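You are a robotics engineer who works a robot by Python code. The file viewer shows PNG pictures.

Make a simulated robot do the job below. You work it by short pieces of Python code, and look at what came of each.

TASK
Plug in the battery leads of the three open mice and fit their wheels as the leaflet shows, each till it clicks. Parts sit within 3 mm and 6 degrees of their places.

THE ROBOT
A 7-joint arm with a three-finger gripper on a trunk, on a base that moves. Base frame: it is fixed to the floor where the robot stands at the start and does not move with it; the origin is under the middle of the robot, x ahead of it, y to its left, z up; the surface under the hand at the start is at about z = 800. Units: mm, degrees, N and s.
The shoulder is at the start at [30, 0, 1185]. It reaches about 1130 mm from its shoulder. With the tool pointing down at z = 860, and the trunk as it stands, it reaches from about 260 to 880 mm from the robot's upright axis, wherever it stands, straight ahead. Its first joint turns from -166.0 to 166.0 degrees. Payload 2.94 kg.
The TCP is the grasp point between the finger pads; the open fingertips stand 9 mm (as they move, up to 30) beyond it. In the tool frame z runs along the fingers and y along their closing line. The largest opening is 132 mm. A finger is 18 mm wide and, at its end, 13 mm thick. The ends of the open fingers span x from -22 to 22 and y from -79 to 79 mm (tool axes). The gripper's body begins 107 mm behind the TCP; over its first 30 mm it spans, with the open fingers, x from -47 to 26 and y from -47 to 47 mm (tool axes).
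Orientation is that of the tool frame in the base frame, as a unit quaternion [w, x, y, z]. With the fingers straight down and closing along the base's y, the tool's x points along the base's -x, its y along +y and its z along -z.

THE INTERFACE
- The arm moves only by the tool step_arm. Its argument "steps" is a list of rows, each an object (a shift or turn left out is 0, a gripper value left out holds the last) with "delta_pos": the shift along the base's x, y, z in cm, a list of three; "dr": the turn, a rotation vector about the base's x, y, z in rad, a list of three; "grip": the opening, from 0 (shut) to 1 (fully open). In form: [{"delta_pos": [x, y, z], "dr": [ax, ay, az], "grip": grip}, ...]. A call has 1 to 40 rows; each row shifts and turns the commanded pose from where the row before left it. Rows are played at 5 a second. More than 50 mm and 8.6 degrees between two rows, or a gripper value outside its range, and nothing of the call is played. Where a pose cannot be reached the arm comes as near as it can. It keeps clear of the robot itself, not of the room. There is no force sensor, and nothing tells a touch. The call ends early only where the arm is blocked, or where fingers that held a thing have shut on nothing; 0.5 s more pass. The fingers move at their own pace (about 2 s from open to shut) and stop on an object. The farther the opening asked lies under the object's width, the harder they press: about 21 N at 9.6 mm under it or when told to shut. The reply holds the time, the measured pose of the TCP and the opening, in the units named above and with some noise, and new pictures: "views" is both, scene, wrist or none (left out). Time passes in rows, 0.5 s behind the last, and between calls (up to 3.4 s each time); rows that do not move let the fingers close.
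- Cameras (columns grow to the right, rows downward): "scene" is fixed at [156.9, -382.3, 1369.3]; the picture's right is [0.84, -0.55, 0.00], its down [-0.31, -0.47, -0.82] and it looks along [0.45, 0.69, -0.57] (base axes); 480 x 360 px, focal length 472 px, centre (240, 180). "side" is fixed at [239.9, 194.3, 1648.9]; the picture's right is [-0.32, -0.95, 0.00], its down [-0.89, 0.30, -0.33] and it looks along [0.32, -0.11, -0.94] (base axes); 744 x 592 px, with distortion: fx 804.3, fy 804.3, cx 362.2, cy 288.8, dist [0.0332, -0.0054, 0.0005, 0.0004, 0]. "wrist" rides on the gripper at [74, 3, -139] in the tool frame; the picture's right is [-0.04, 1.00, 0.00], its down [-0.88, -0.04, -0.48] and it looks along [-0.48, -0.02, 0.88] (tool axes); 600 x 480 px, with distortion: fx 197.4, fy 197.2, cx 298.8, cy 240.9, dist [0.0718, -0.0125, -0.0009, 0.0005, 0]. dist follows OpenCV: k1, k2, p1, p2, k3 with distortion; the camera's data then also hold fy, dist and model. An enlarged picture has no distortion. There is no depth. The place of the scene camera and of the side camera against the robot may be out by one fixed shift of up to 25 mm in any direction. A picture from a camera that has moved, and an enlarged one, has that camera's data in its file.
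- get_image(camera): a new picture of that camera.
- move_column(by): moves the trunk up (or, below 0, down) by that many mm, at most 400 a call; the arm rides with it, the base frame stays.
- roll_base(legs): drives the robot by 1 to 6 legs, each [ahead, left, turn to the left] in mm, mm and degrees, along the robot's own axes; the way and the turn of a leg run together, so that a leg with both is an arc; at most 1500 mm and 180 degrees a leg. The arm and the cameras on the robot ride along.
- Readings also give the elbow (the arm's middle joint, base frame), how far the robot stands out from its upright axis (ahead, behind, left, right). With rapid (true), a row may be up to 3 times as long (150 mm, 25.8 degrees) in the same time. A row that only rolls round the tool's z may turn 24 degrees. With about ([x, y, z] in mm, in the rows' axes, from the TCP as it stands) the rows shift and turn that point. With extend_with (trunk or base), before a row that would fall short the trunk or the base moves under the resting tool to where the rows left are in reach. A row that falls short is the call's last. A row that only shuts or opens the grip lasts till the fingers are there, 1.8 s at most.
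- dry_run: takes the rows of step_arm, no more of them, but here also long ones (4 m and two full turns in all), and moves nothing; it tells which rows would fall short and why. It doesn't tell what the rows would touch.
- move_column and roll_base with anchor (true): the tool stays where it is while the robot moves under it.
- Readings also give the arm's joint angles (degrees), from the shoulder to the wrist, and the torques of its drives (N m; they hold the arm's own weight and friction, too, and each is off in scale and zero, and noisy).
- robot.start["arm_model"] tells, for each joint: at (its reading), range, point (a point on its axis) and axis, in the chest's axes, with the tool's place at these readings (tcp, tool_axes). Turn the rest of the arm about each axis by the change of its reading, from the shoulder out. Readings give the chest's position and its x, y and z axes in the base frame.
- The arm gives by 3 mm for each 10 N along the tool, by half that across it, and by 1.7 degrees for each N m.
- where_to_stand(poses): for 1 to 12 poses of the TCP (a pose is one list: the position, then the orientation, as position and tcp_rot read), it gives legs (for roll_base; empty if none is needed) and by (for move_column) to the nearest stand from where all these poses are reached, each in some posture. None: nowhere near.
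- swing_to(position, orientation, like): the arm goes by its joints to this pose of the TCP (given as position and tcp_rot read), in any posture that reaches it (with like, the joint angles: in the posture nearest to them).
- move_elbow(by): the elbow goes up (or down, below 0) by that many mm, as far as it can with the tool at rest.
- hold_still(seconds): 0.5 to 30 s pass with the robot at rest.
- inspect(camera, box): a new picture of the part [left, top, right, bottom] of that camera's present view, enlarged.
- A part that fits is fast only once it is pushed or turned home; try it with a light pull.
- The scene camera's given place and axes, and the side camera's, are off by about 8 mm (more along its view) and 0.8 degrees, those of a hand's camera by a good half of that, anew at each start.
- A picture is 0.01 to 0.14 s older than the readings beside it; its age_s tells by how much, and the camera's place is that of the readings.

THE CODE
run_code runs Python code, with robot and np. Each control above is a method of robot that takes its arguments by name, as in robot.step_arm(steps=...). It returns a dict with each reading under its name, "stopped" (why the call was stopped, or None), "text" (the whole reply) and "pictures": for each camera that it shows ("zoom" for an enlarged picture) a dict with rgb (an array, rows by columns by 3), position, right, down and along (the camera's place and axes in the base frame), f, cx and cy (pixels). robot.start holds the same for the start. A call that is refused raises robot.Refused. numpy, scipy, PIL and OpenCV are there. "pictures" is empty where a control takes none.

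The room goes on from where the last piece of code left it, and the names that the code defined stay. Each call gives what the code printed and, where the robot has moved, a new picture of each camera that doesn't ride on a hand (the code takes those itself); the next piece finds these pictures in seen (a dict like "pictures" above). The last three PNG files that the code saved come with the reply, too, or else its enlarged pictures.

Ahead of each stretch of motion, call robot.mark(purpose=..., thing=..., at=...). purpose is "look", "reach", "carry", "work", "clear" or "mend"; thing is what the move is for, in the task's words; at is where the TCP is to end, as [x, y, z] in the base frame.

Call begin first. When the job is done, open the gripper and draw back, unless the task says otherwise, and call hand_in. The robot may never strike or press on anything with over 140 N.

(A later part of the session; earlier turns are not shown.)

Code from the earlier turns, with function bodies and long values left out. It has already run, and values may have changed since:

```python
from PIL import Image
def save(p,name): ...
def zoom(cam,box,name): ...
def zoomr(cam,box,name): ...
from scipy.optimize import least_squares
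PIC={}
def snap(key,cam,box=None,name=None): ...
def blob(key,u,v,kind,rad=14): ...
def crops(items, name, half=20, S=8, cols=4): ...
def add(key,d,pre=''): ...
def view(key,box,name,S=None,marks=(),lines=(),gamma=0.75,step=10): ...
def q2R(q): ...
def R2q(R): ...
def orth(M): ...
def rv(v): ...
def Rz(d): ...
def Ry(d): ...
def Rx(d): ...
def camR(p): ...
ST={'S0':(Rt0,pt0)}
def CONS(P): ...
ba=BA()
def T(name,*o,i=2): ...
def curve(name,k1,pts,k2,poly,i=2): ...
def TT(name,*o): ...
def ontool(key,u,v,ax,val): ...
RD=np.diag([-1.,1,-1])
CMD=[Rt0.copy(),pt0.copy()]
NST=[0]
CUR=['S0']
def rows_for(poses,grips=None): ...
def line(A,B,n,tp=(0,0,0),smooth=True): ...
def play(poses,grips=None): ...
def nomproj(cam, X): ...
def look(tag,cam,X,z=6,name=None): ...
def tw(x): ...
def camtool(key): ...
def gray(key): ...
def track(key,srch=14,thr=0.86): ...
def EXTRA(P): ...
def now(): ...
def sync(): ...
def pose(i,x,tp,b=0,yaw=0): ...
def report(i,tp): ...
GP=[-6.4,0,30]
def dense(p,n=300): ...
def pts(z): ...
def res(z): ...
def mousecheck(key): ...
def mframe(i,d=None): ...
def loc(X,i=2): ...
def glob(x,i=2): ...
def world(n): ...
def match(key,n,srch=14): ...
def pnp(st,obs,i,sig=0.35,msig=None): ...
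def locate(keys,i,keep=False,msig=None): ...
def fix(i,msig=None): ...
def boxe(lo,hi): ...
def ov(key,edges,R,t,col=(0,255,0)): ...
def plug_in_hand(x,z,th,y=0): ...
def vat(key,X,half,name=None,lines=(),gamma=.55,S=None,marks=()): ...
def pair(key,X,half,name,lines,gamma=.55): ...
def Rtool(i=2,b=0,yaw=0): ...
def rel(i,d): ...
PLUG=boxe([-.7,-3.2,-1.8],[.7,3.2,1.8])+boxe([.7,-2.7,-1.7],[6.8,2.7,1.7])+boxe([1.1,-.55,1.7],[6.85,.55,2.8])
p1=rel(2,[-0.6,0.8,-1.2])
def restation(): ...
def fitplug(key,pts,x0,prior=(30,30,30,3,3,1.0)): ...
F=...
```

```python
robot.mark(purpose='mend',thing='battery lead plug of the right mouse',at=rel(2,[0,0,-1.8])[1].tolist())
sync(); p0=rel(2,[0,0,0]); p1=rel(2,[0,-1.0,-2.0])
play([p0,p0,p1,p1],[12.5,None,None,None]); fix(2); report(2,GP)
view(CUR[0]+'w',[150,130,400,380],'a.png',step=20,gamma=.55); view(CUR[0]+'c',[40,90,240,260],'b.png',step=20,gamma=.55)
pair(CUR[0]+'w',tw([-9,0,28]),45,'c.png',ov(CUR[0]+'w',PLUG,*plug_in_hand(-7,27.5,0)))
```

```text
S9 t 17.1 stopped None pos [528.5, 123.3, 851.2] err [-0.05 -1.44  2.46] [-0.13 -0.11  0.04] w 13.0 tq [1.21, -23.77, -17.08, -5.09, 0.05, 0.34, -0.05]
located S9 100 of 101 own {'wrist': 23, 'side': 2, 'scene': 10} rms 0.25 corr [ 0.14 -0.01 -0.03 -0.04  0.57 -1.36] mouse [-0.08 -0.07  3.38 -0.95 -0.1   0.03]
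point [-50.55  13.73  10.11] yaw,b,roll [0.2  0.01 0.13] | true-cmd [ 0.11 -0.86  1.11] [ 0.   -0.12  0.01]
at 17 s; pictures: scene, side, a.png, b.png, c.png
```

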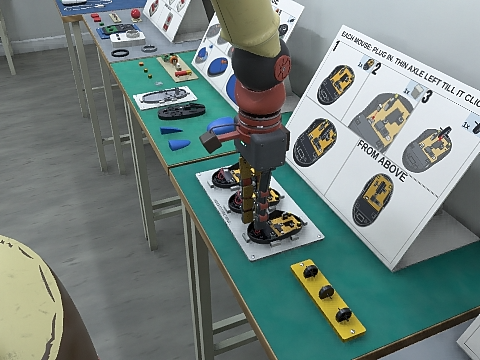

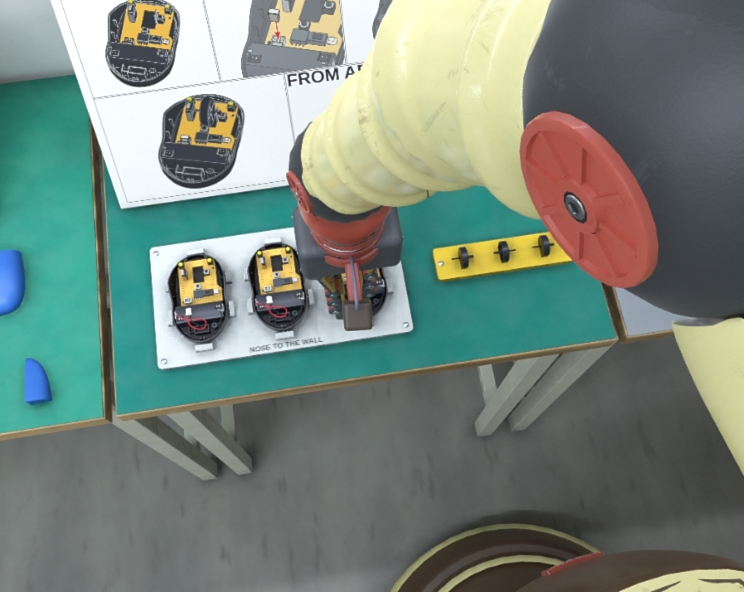

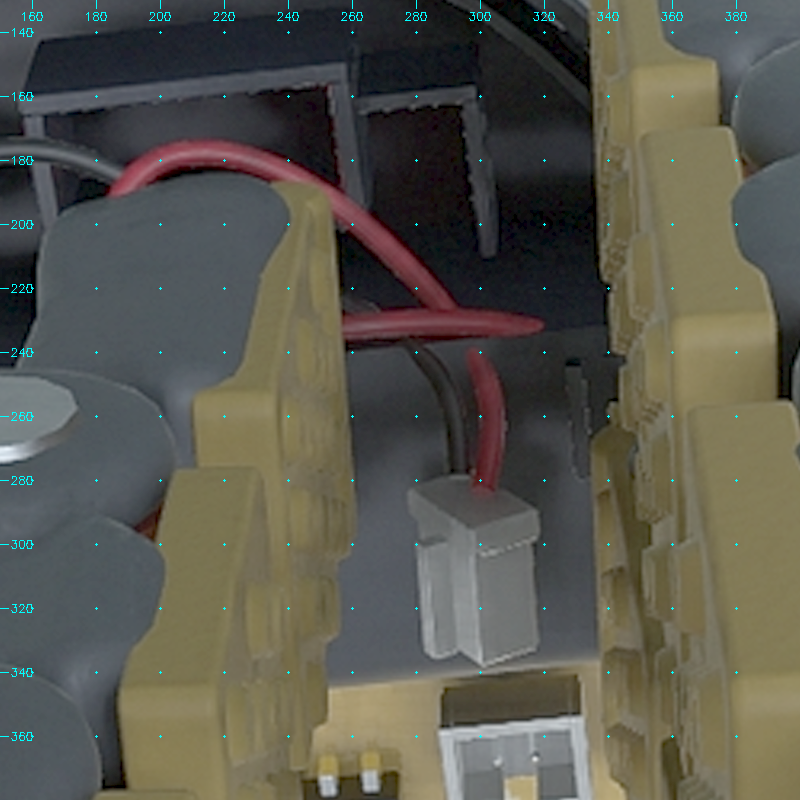

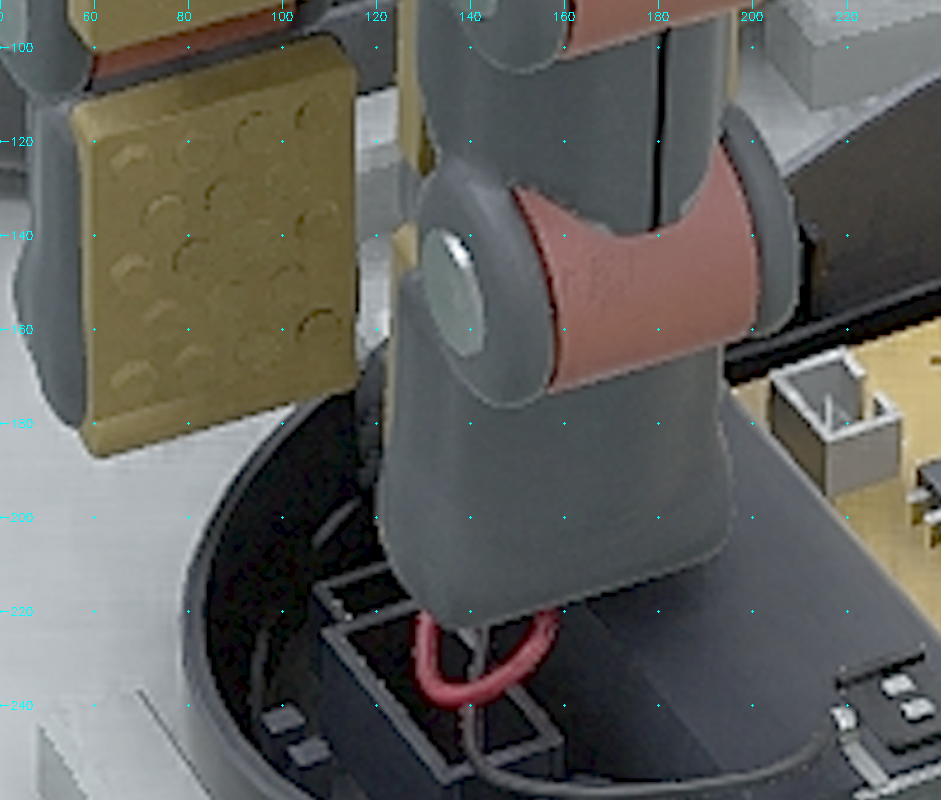

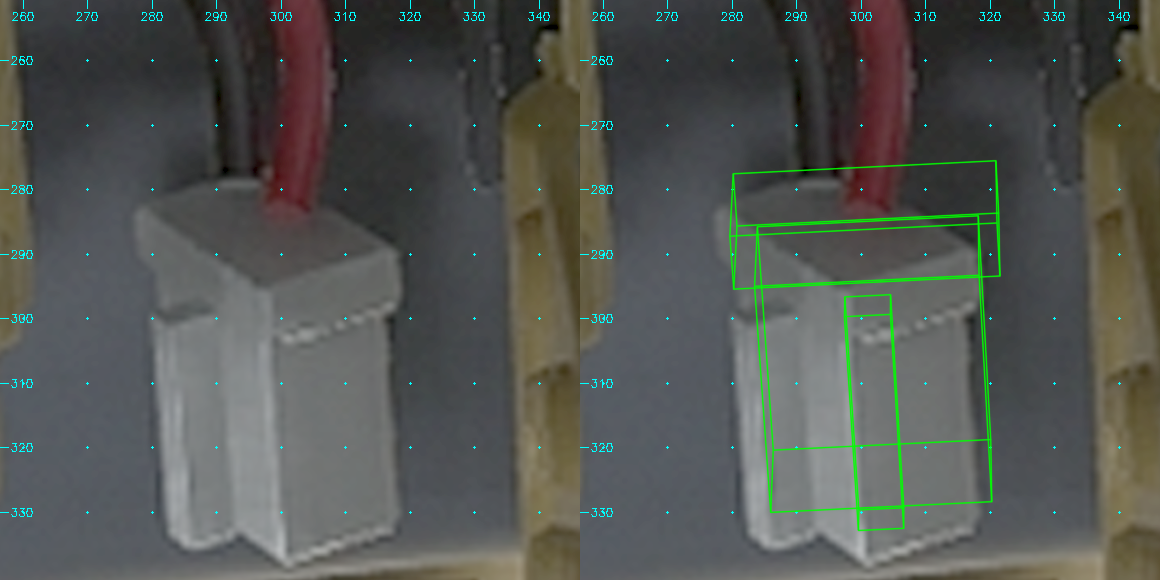

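```python
pts=[((-.7,3.2,1.8),(298,295.3)),((.7,3.2,1.8),(299,304)),((6.8,2.7,1.7),(301,338.5)),((6.8,2.7,-1.7),(318.5,332.5)),((-.7,3.2,-1.8),(318.5,289.5)),((-.7,-3.2,1.8),(277.5,283)),((6.85,.55,2.8),(286,336))]
x,F=fitplug('S9w',pts,[55,0,0,-7,0,27]); print(loc(F[1]))
pair('S9w',tw([-9,0,28]),45,'b.png',ov('S9w',PLUG,*F))
r=robot.hold_still(seconds=1.0); print(r['t'],r['position'],r['width'],r['joint torques'])
restation(); fix(2); report(2,GP)
pair(CUR[0]+'w',tw([-9,0,28]),45,'c.png',ov(CUR[0]+'w',PLUG,*F))
save(PIC[CUR[0]+'w'],'a.png')
```

```text
plug roll,th,yaw,x,y,z [58.04 -2.03  0.04 -7.59 -0.46 27.  ] res 1.012429526133758
[-49.38  13.19  13.11]
18.4 [528.5, 123.4, 851.1] 13.0 [0.49, -23.94, -17.18, -5.11, 0.11, 0.36, -0.16]
located S10 97 of 97 own {'wrist': 22, 'side': 2, 'scene': 9} rms 0.28 corr [ 0.02  0.01  0.01  0.06  0.01 -0.09] mouse [-0.1  -0.04  3.35 -0.93 -0.08  0.04]
point [-50.53  13.73  10.01] yaw,b,roll [0.21 0.02 0.15] | true-cmd [ 0.16 -0.83  1.03] [ 0.02 -0.11  0.02]
at 18 s; pictures: scene, side, b.png, c.png, a.png
```

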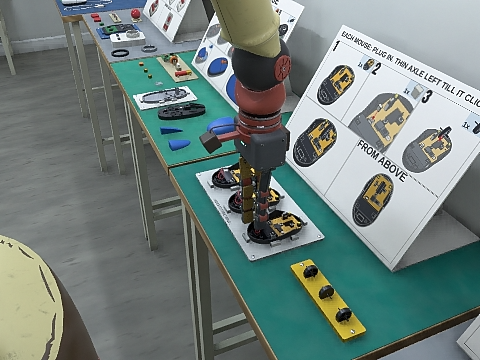

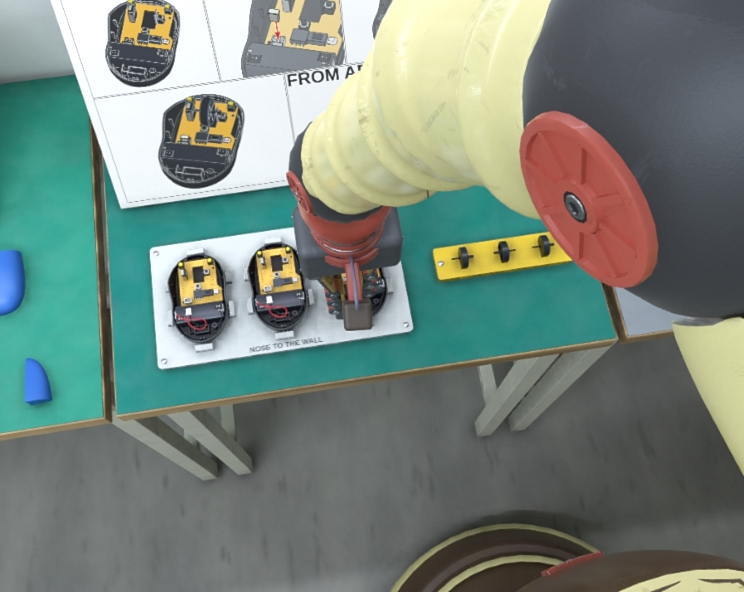

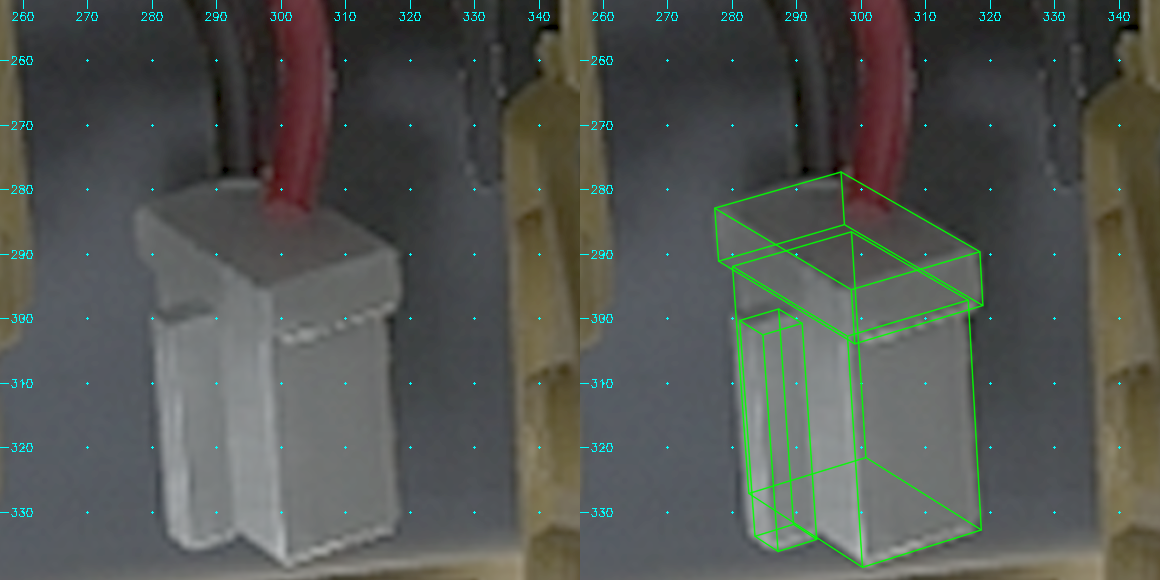

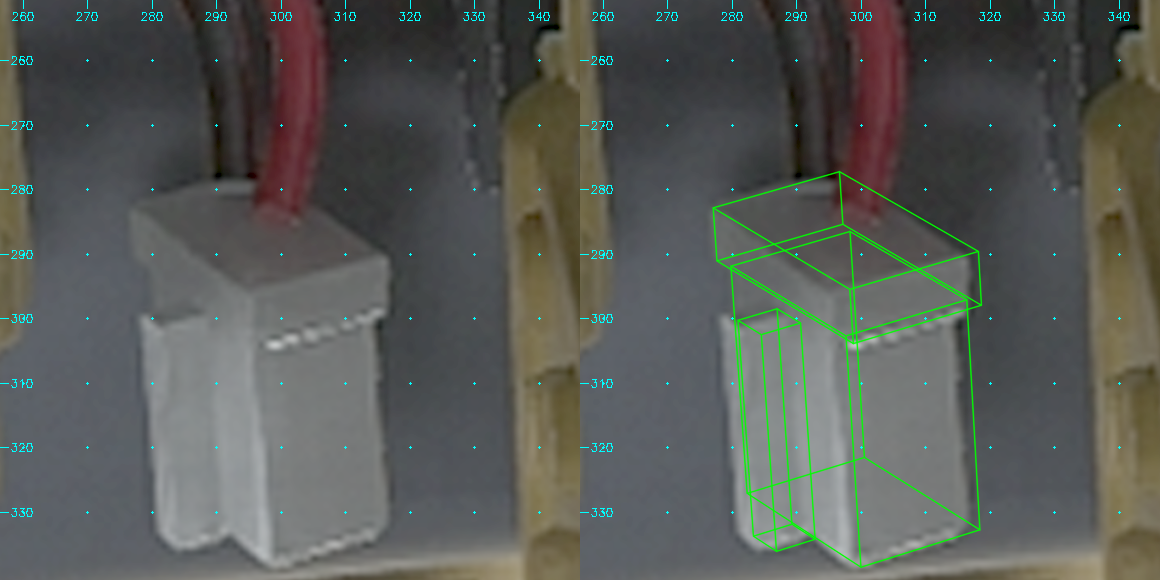

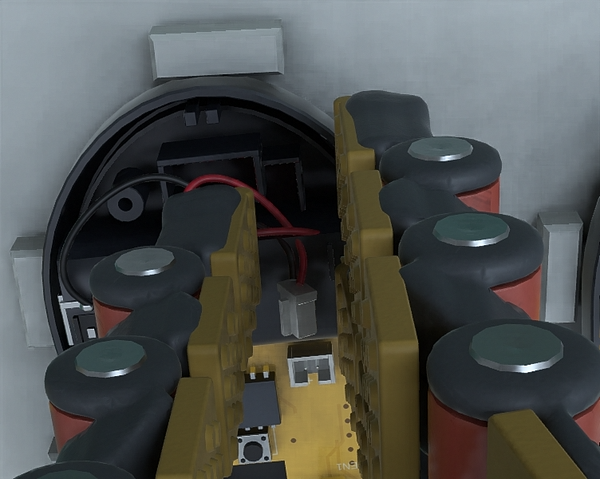

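```python
ims=[]
for j in range(3):
    r=robot.hold_still(seconds=0.7); print(r['t'],r['width'])
    k=look('h%d'%j,'wrist',tw([0,0,30]),6); ims.append(vat(k,tw([-9,0,28]),45,None,ov(k,PLUG[:12],*F),S=4.2))
Image.fromarray(np.hstack(ims)).save('a.png')
```

```text
19.1 13.0
19.8 13.0
20.5 13.0
at 21 s; pictures: scene, side, a.png
```

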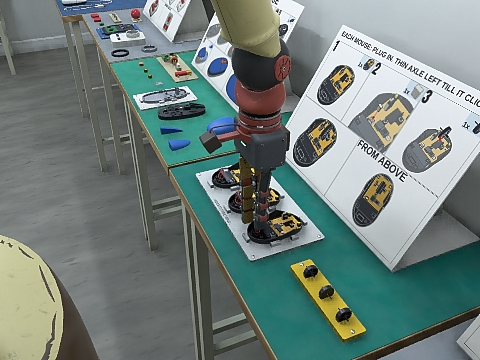

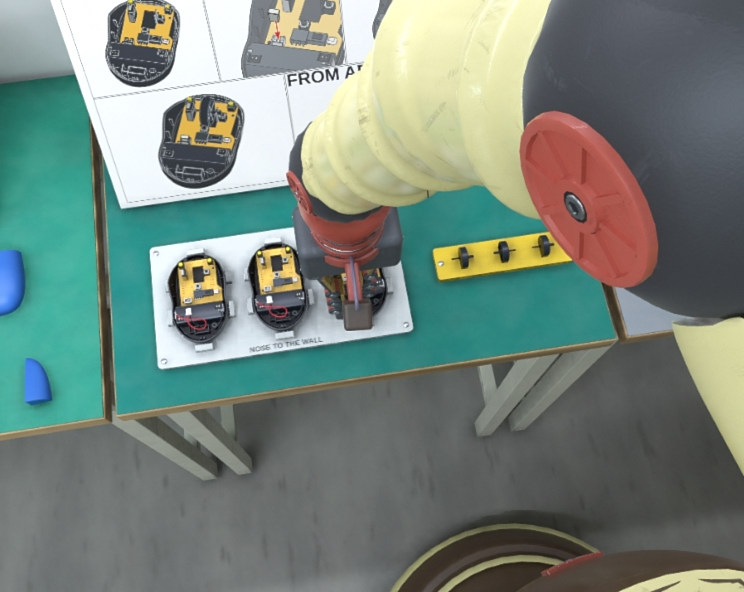

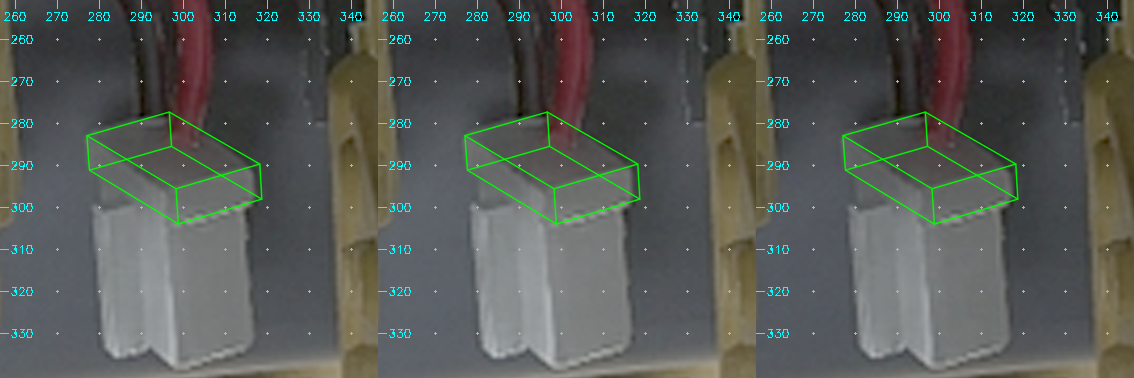

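```python
A=ba.tri([('sL',121.5,207.5),('c0',273.3,147.5)])[0];B=ba.tri([('sL',476.5,157.5),('c0',392.5,271),('wL',113,124)])[0];F_=ba.tri([('sL',278.5,38),('c0',370,119),('wL',332,332)])[0]
LN=np.cross(B-A,F_-A); LN/=np.linalg.norm(LN); LA=A.copy(); print(ba.mouse(2)[0].T@LN,(LA-ba.mouse(2)[1])@ba.mouse(2)[0])
def leaf(p): return [round(float((p[1]+p[0]@np.array(x,float)-LA)@LN),0) for x in([0,0,-268],[-47,0,-107],[-47,0,-175],[100,0,-160])]
print(leaf(pose(2,[-44,10,18],[-6,0,27],b=40)))
restation(); fix(2)
robot.mark(purpose='mend',thing='battery lead plug of the right mouse',at=pose(2,[-46.3,12.6,10.7],GP,b=-7,yaw=-3.3)[1].tolist())
p0=rel(2,[0,0,2.0]); CMD[1]=CMD[1]+ba.mouse(2)[0]@np.array([0.1,-0.5,0.4]); p0=rel(2,[0,0,2.0])
tgt=pose(2,[-46.3,12.6,10.7],GP,b=-7,yaw=-3.3)
play([p0]+line(p0,tgt,4,GP)); fix(2); report(2,GP)
view(CUR[0]+'w',[150,130,400,380],'a.png',step=20,gamma=.55); view(CUR[0]+'c',[40,90,240,260],'b.png',step=20,gamma=.55)
```

```text
[-0.88 -0.    0.48] [ 99.45 258.69  -8.31]
[88.0, 74.0, 60.0, 207.0]
located S11 95 of 96 own {'wrist': 21, 'side': 2, 'scene': 8} rms 0.27 corr [-0.    0.   -0.    0.   -0.02  0.04] mouse [-0.15 -0.06  3.3  -0.93 -0.07  0.07]
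S12 t 21.8 stopped None pos [527.1, 121.7, 849.7] err [-1.95 -1.35  0.25] [ 0.05  0.21 -0.24] w 13.0 tq [1.25, -24.46, -18.98, -6.77, -0.07, -0.69, -0.04]
located S12 88 of 88 own {'wrist': 11, 'side': 1, 'scene': 8} rms 0.26 corr [ 0.08  0.04  0.05  0.78  2.06 -0.48] mouse [-0.16  0.06  2.78  0.91 -0.01  0.05]
point [-49.65  13.07  10.4 ] yaw,b,roll [-0.2  -6.74  0.08] | true-cmd [-1.41  0.52 -0.28] [ 0.12  0.25 -0.19]
at 22 s; pictures: scene, side, a.png, b.png
```

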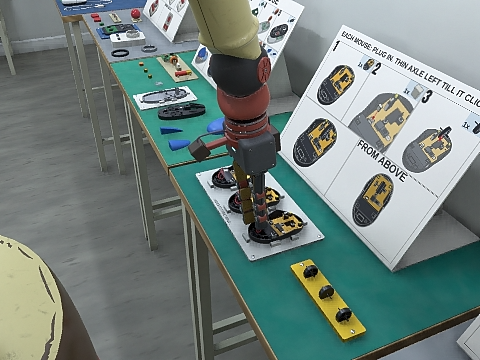

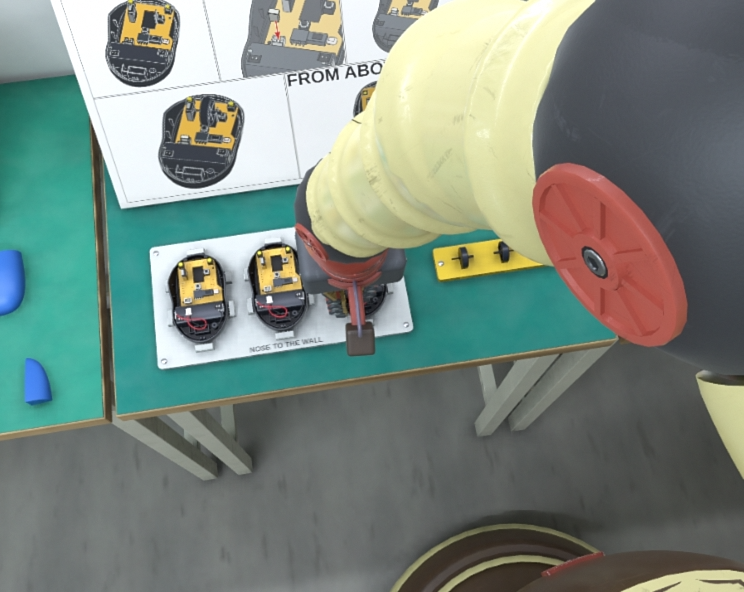

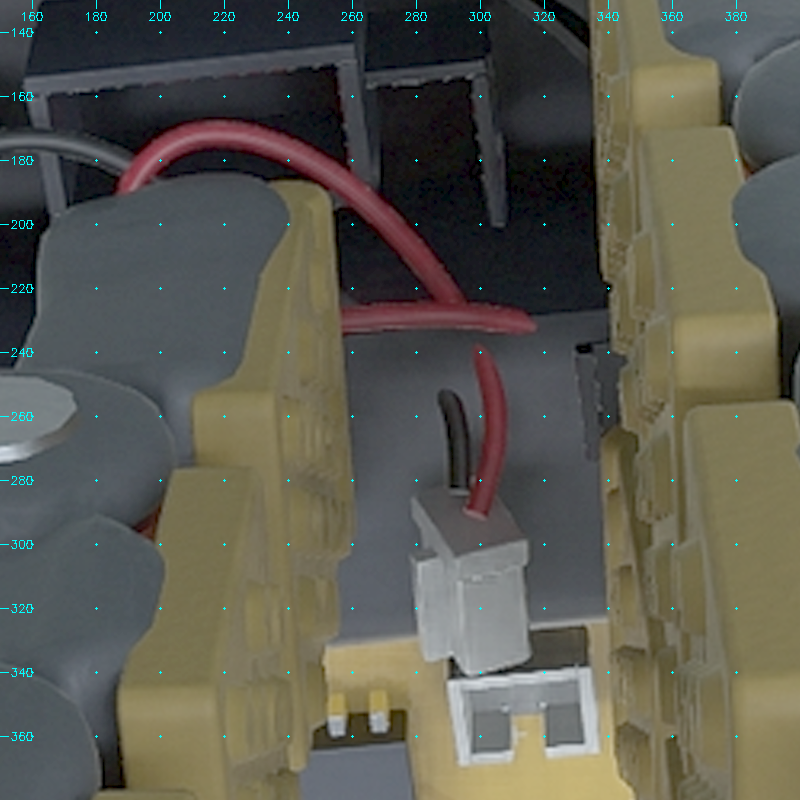

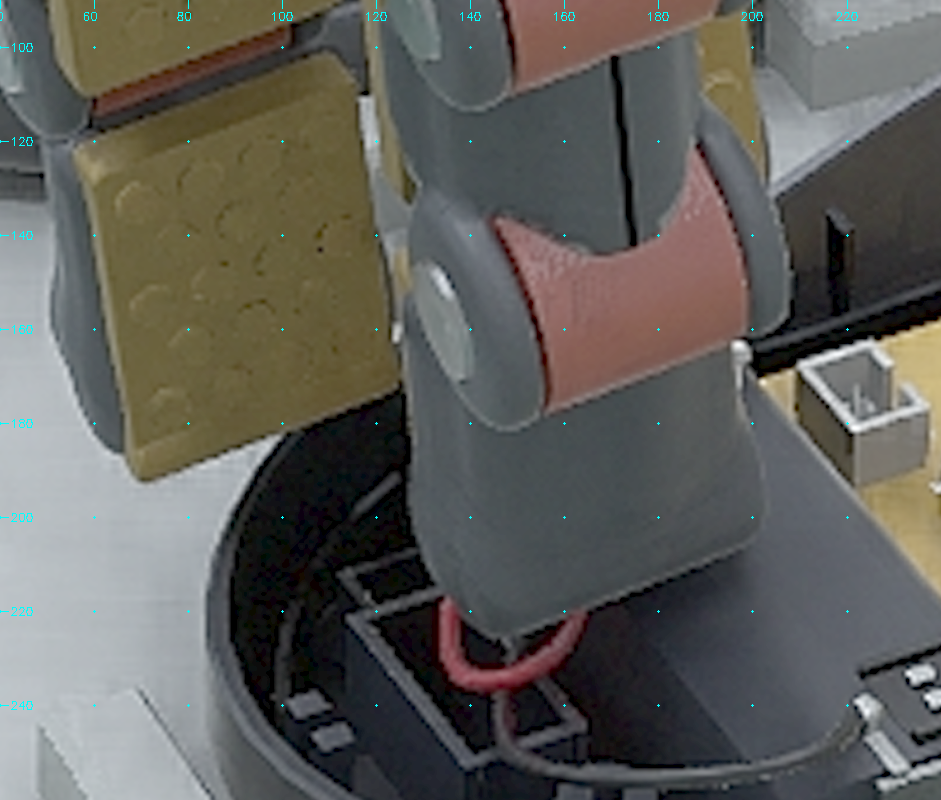

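```python
vat('S12w',tw([-11,0,27]),45,'a.png')
pts=[((-.7,3.2,1.8),(293,304)),((.7,3.2,1.8),(294,312)),((6.8,2.7,1.7),(295.5,341)),((6.8,2.7,-1.7),(315.5,336.5)),((-.7,3.2,-1.8),(315,299)),((-.7,-3.2,1.8),(278.5,286))]
x,F=fitplug('S12w',pts,[70,7,0,-8,0,27]); print(loc(F[1]),ba.mouse(2)[0].T@F[0])
pair('S12w',tw([-11,0,27]),45,'b.png',ov('S12w',PLUG,*F)); pair('S12c',tw([-11,0,27]),35,'c.png',ov('S12c',PLUG,*F))
```

```text
plug roll,th,yaw,x,y,z [67.9   7.34  0.19 -9.26 -0.77 28.72] res 1.250898214557992
[-47.01  12.15  12.01] [[ 1.    0.01  0.  ]
 [ 0.    0.37 -0.93]
 [-0.01  0.93  0.37]]
at 22 s; pictures: a.png, b.png, c.png
```

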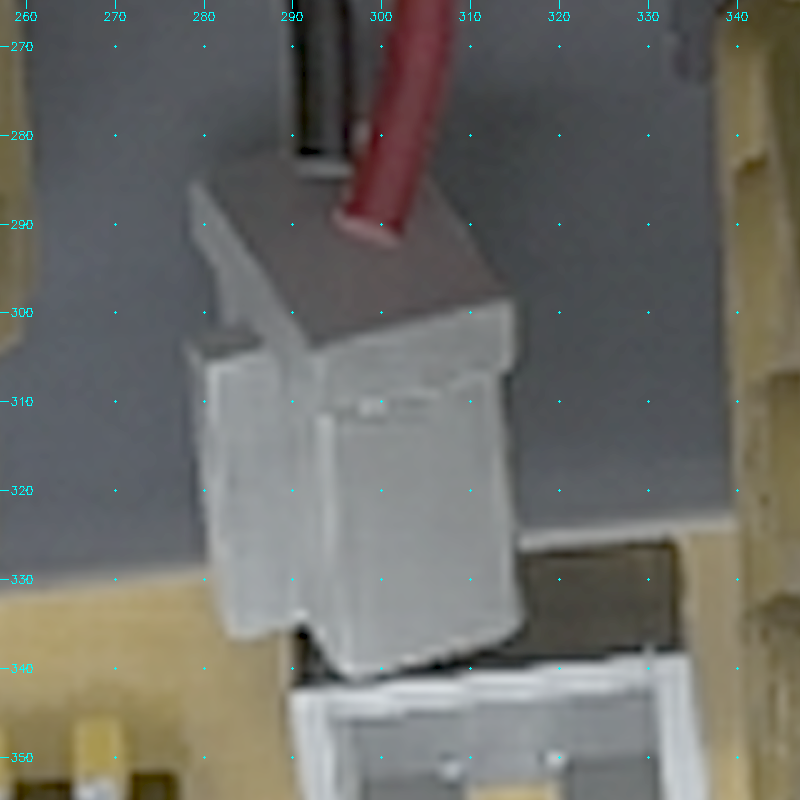

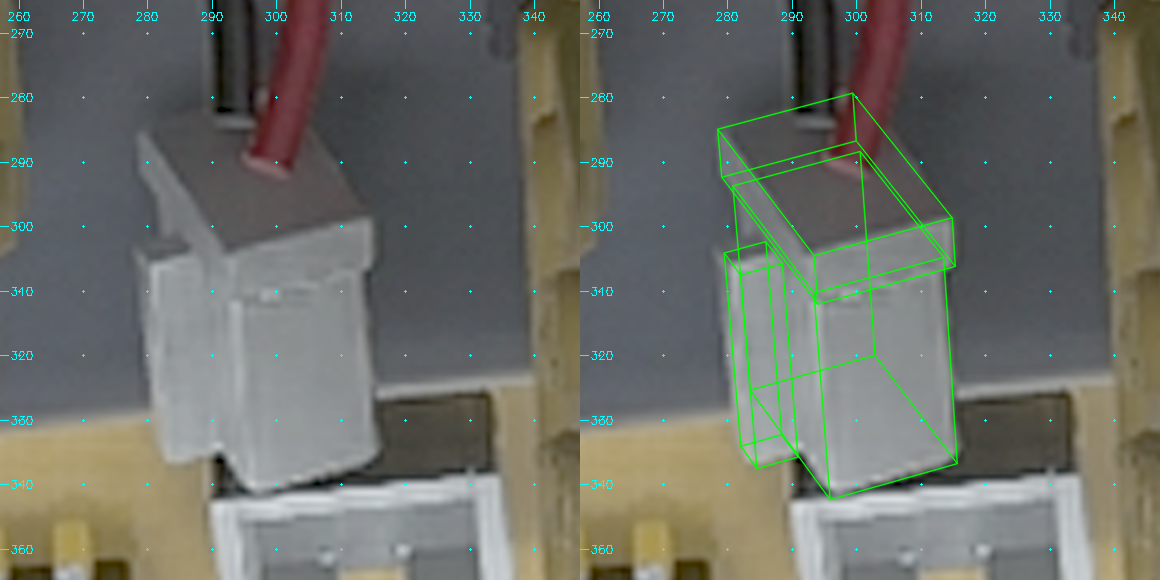

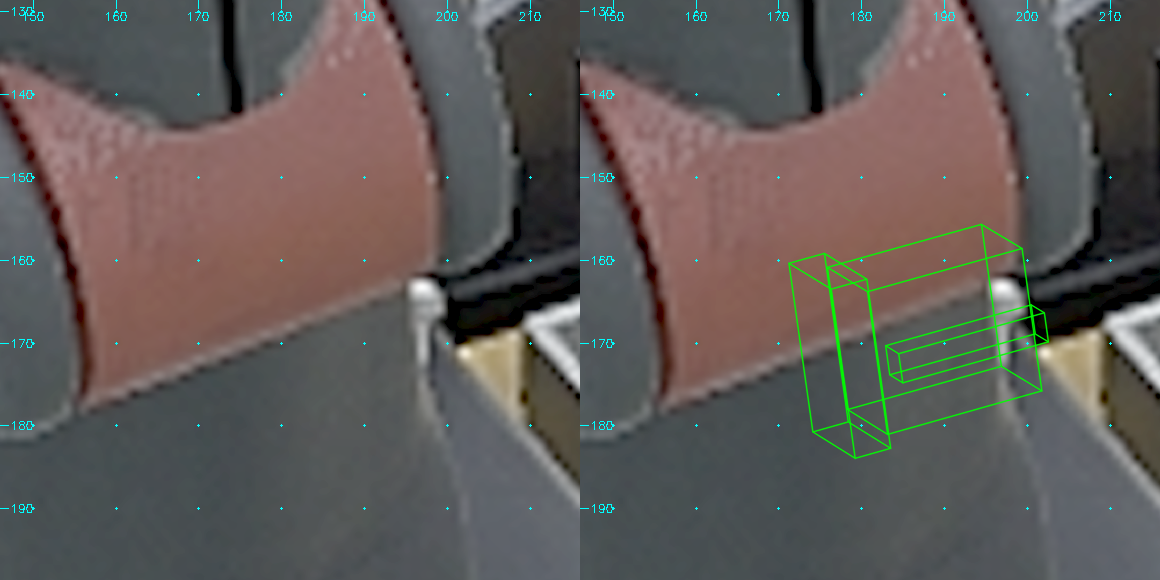

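```python
p0=rel(2,[-1,0,4]); p1=rel(2,[1,0,7]);p2=rel(2,[3,-0.5,7])
play([p0,p1,p2]); fix(2); report(2,GP)
view(CUR[0]+'w',[150,130,400,380],'a.png',step=20,gamma=.55); view(CUR[0]+'c',[60,90,260,260],'b.png',step=20,gamma=.55)
```

```text
S13 t 23.0 stopped None pos [530.9, 121.4, 856.2] err [-1.03 -0.65 -0.25] [ 0.03  0.1  -0.13] w 13.0 tq [0.48, -24.91, -19.71, -6.72, 0.18, -0.12, -0.09]
located S13 96 of 99 own {'wrist': 14, 'side': 1, 'scene': 9} rms 0.24 corr [ 0.07  0.05 -0.09  1.22  0.19 -0.71] mouse [ 0.04  0.03  2.76  0.87 -0.03 -0.02]
point [-45.1   11.46  16.73] yaw,b,roll [-0.23 -6.84  0.08] | true-cmd [ 0.19 -0.42 -0.99] [ 0.1   0.14 -0.21]
at 24 s; pictures: scene, side, a.png, b.png
```

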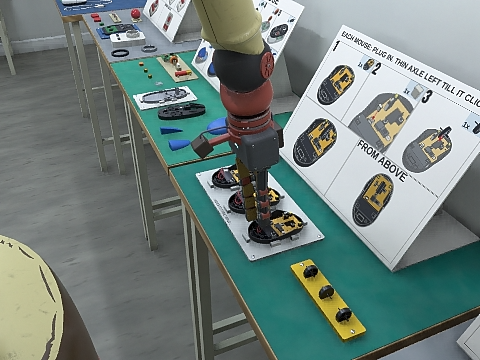

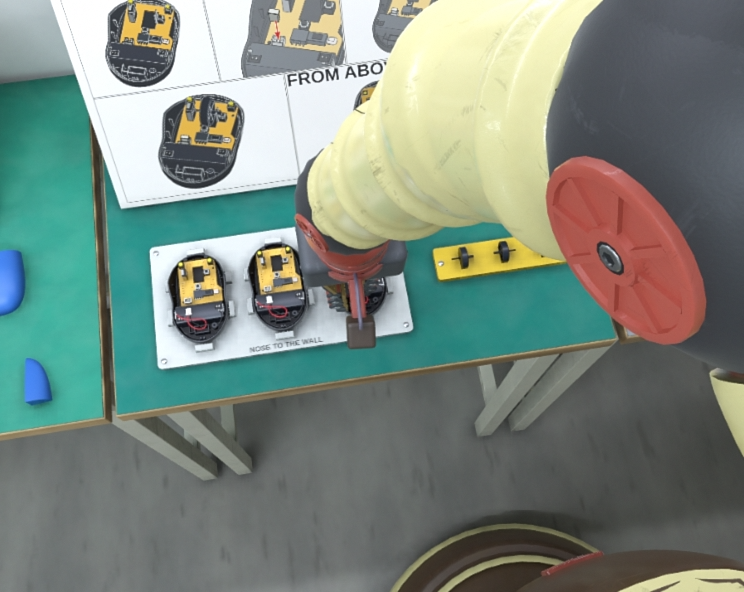

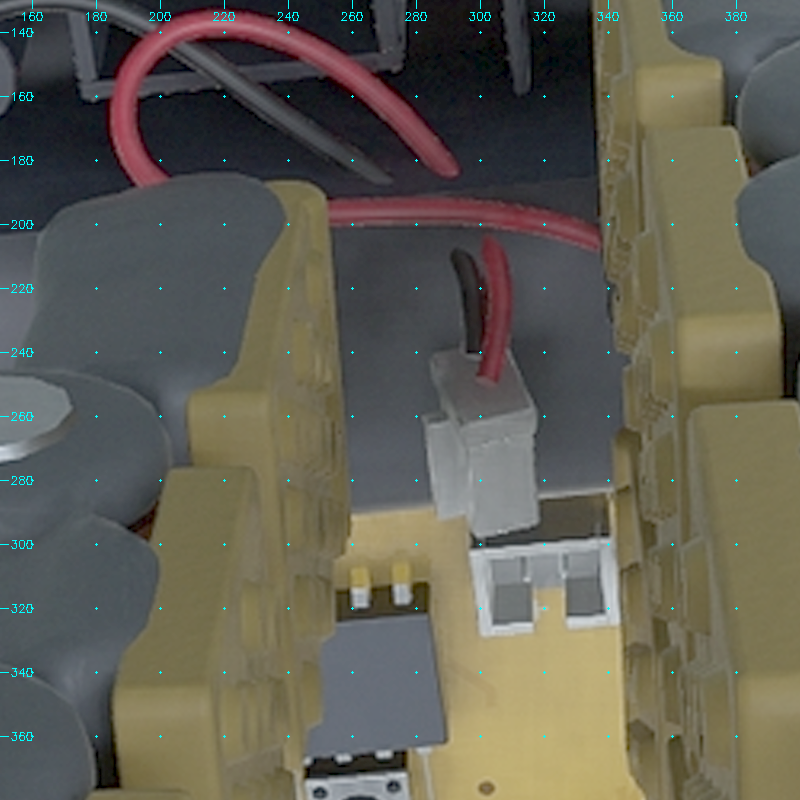

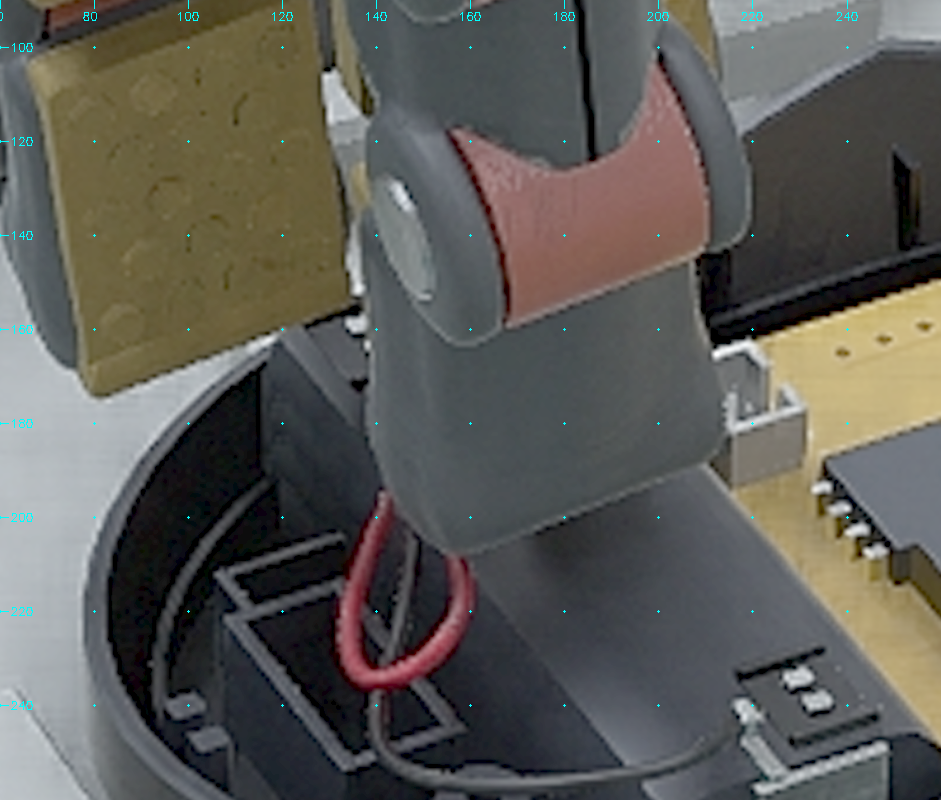

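```python
sync(); p1=rel(2,[0.2,0.3,-5.9])
play(line(CMD,p1,3)+[p1,p1,p1],[None,None,None,None,0.8,None]); fix(2); report(2,GP)
view(CUR[0]+'w',[150,130,400,380],'a.png',step=20,gamma=.55); view(CUR[0]+'c',[60,90,260,260],'b.png',step=20,gamma=.55)
vat(CUR[0]+'w',tw([-6,0,27]),45,'c.png');
```

```text
S14 t 30.0 stopped None pos [531.8, 121.4, 850.5] err [-0.57 -0.46  0.91] [-0.18 -0.04  0.08] w 4.7 tq [0.89, -25.32, -19.84, -6.82, -0.03, -0.15, -0.01]
located S14 97 of 98 own {'wrist': 16, 'side': 2, 'scene': 10} rms 0.26 corr [ 0.11  0.03 -0.07  0.83  1.01 -1.39] mouse [ 0.03  0.02  3.2   0.56 -0.12  0.01]
point [-44.26  12.48  10.33] yaw,b,roll [-0.21 -6.86  0.01] | true-cmd [ 0.18  0.55 -0.47] [-0.07 -0.    0.01]
at 30 s; pictures: scene, side, a.png, b.png, c.png
```

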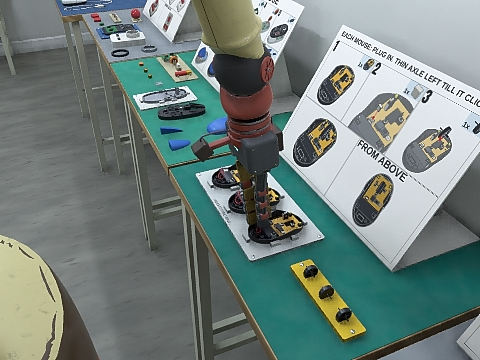

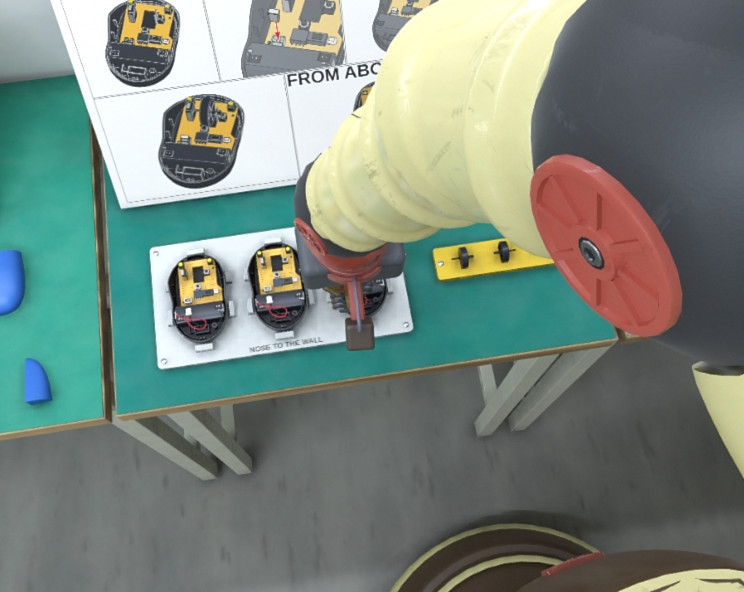

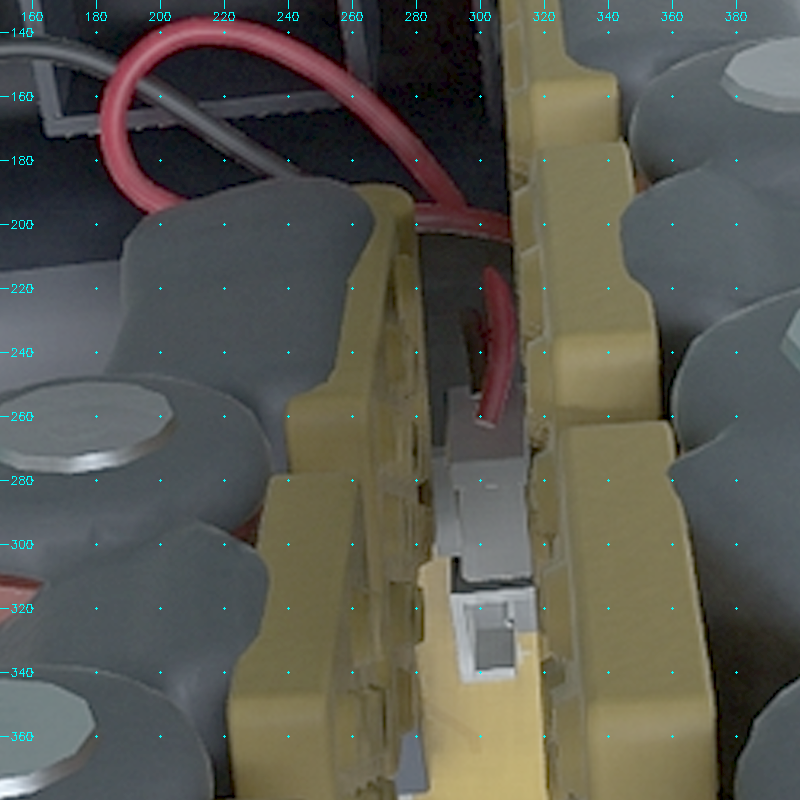

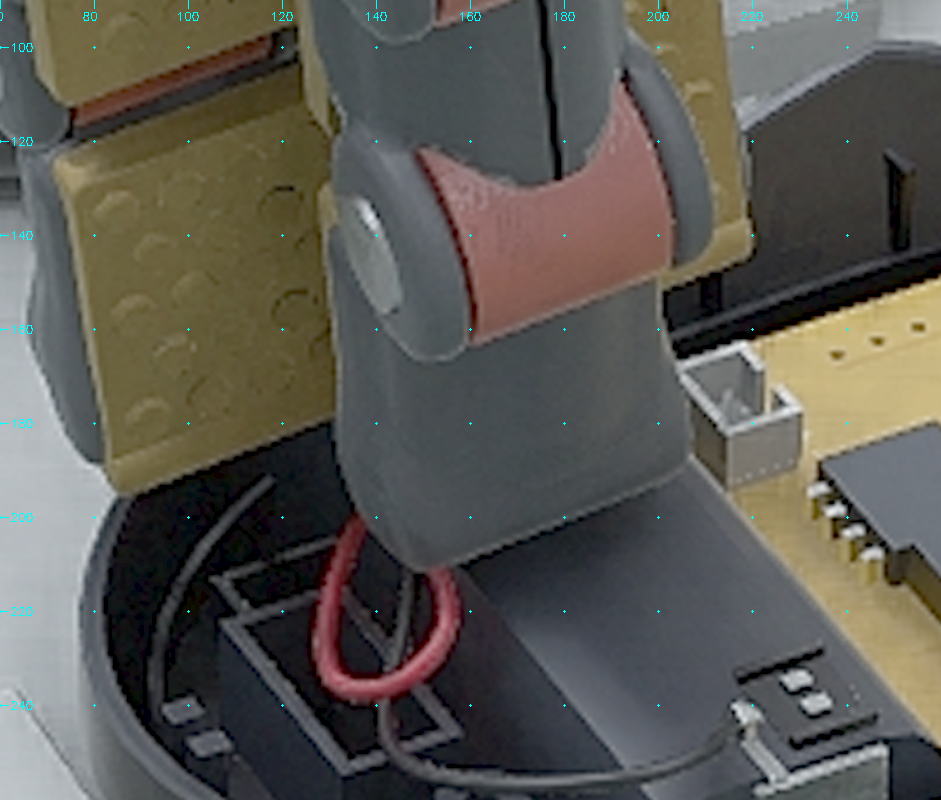

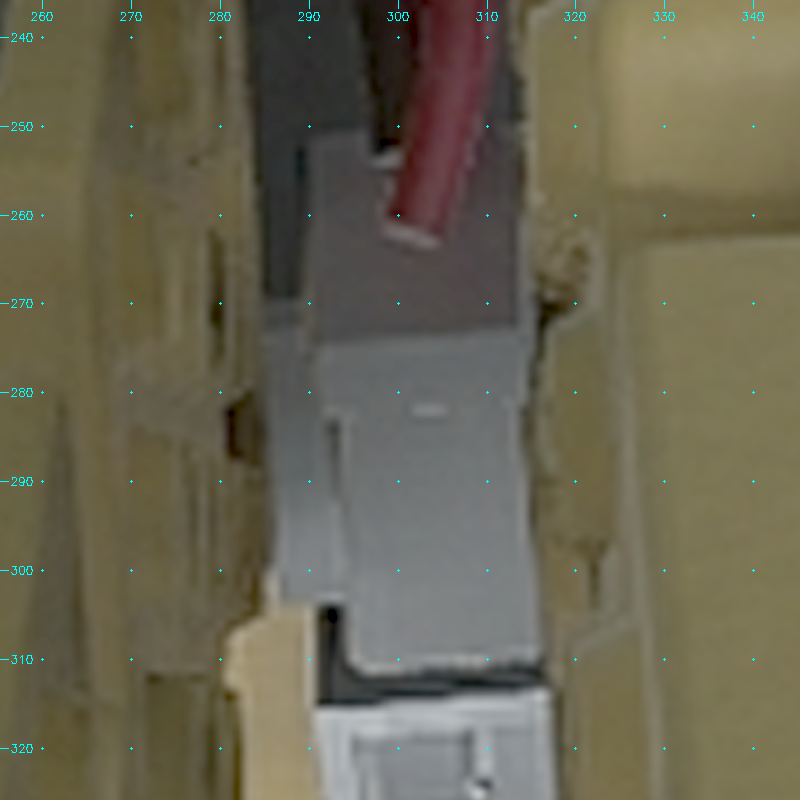

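```python
RIM=np.array([(-80,0,2.5),(-78,12,2.5),(-72,21,2.6),(-62.4,27.9,2.8),(-50,30.6,4.2),(-39.2,31,5.5),(-31.3,30.2,5.8),(-24.3,30.8,7.8),(-16.8,32.1,9.9),(-9.4,31.9,11.7),(-2.4,30.2,9.7),(5,27.6,6.7),(10.1,25.1,4.4),(17,18,3.5),(21,8,3)])
BOX={'sock':(-33.4,-27.7,9.4,17.1,4.95),'chip':(-30.5,-18,-21,6.6,3.0),'sc':(-17.9,-12.3,-1.6,4,3.9),'enc':(-5.5,5.5,11.7,16.7,13.1),'sw3':(-2.9,2.8,-13,-7.4,6.5),
 'forkB':(-3.5,-2,-7.1,-6,11.4),'forkF':(2,3.5,-7.1,-6,11.4),'sw1':(9.2,15,14.3,20.1,7.9),'sw2':(9.2,15,-17.8,-12,7.9),'termL':(-52,-42,25,27.6,12.2),'blockL':(-56.5,-50,18,25.5,10.9),
 'blockR':(-48.5,-41,-24,-16,10.9),'termR':(-52,-42,-25,-19,12.2),'recv':(-69.5,-60,-8,16,3.7),'rib1':(-24.5,-23.4,27.3,30,5.8),'rib2':(-10.5,-9.4,27.3,31,5.6),'pcb':(-35,16,-23,22,0)}
def heights(P):
    u,v=P[:,0],P[:,1]; out={}
    for n,(a,b,c,d,h) in BOX.items(): out[n]=np.where((u>a)&(u<b)&(v>c)&(v<d),h,-99)
    out['bat']=np.where((abs(u+47.35)<10.4)&(v>-24.5)&(v<27),10-np.minimum(abs(u+47.35),9.35)**2*1.85/9.35**2-2*np.maximum(abs(u+47.35)-9.35,0),-99)
    rv_=np.interp(u,RIM[:,0],RIM[:,1]); rz=np.interp(u,RIM[:,0],RIM[:,2]); d=rv_-0.7-v
    out['wall']=np.where((d>-1.5)&(u>-80)&(u<21),rz-np.maximum(d,0)*3.5,-99)
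    return out
def fingerpts(w):
    prof=[(0,28.4),(1.5,29.2),(3,29.7),(5,30),(7,30),(9,29.7),(10.5,28.9),(12,27.4),(13,25)]
    P=[]
    for sgn,(x0,x1) in((-1,(-9,9)),(1,(-22,-4)),(1,(4,22))):
        for d,z in prof:
            for x in np.linspace(x0-.2,x1+.2,25): P.append((x,sgn*(w/2+d),z))
            for dz in np.arange(1,40,1.): P+= [(x0-.4,sgn*(w/2+d),z-dz),(x1+.4,sgn*(w/2+d),z-dz)]
    return np.array(P)
def clear(i,p,w,n=4):
    P=loc(fingerpts(w)@p[0].T+p[1],i); H=heights(P)
    return sorted([(round(float((P[:,2]-h).min()),1),k) for k,h in H.items()])[:n]
print(clear(2,now(),4.7))
x,F=fitplug('S14w',[((-.7,3.2,1.8),(290.5,274.5)),((-.7,3.2,-1.8),(313.5,273)),((6.8,2.7,1.7),(294.5,311.8)),((6.8,2.7,-1.7),(316,310.3)),((6.85,.55,2.8),(287,304)),((1.1,.55,2.8),(285,273)),((.7,3.2,1.8),(291.5,282.5))],[90,7,0,-3.5,0.5,27.2],prior=(3,5,3,3,3,.3))
PC=[-6.3,0,27.4]
sync(); tgt=pose(2,[-44,5,18.8],PC,b=40,yaw=-3.2); print(clear(2,tgt,12),leaf(tgt))
up=rel(2,[0,0,5]); path=line(up,tgt,10,PC)
path=[(R,t+np.array([0,0,3.5*np.sin(np.pi*(k+1)/10)])) for k,(R,t) in enumerate(path)]
print([clear(2,p,4.7,1) for p in path]); print(robot.dry_run(steps=rows_for([up]+path))['text'])
robot.mark(purpose='carry',thing='battery lead plug of the right mouse',at=tgt[1].tolist())
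play([up]+path); fix(2); report(2,PC); print(clear(2,now(),12))
view(CUR[0]+'w',[150,130,400,380],'a.png',step=20,gamma=.55,lines=ov(CUR[0]+'w',PLUG[:12],now()[0]@ba.tool('S14')[0].T@F[0],tw(x[3:]))); save(PIC[CUR[0]+'c'],'b.png'); save(PIC[CUR[0]+'s'],'c.png')
```

```text
[(-2.1, 'blockL'), (-1.1, 'termL'), (-0.2, 'bat'), (4.3, 'wall')]
plug roll,th,yaw,x,y,z [90.01 11.48  0.17 -3.48  0.49 27.19] res 1.1184556906188163
[(1.6, 'sock'), (2.8, 'bat'), (6.6, 'pcb'), (12.4, 'blockL')] [86.0, 72.0, 59.0, 206.0]
[[(4.3, 'blockL')], [(6.0, 'blockL')], [(7.9, 'blockL')], [(9.0, 'bat')], [(9.0, 'bat')], [(8.1, 'sock')], [(6.2, 'sock')], [(4.5, 'sock')], [(2.9, 'sock')], [(1.6, 'sock')]]
every row is in reach
S15 t 32.7 stopped None pos [553.9, 110.0, 854.6] err [-0.55 -1.1   1.01] [-0.18 -0.35  0.18] w 4.7 tq [1.58, -34.96, -21.89, -7.91, 0.3, 1.5, -0.09]
located S15 78 of 78 own {'wrist': 2, 'side': 5, 'scene': 6} rms 0.28 corr [ 0.11  0.01 -0.11  1.3   0.6  -0.54] mouse [ 0.04  0.08  3.14  0.62 -0.08 -0.  ]
point [-43.13   4.51  19.19] yaw,b,roll [ 0.05 39.65 -0.01] | true-cmd [ 0.97 -0.39  0.39] [-0.07 -0.35  0.06]
[(2.1, 'sock'), (4.1, 'bat'), (7.1, 'pcb'), (12.7, 'blockL')]
at 33 s; pictures: scene, side, a.png, b.png, c.png
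```

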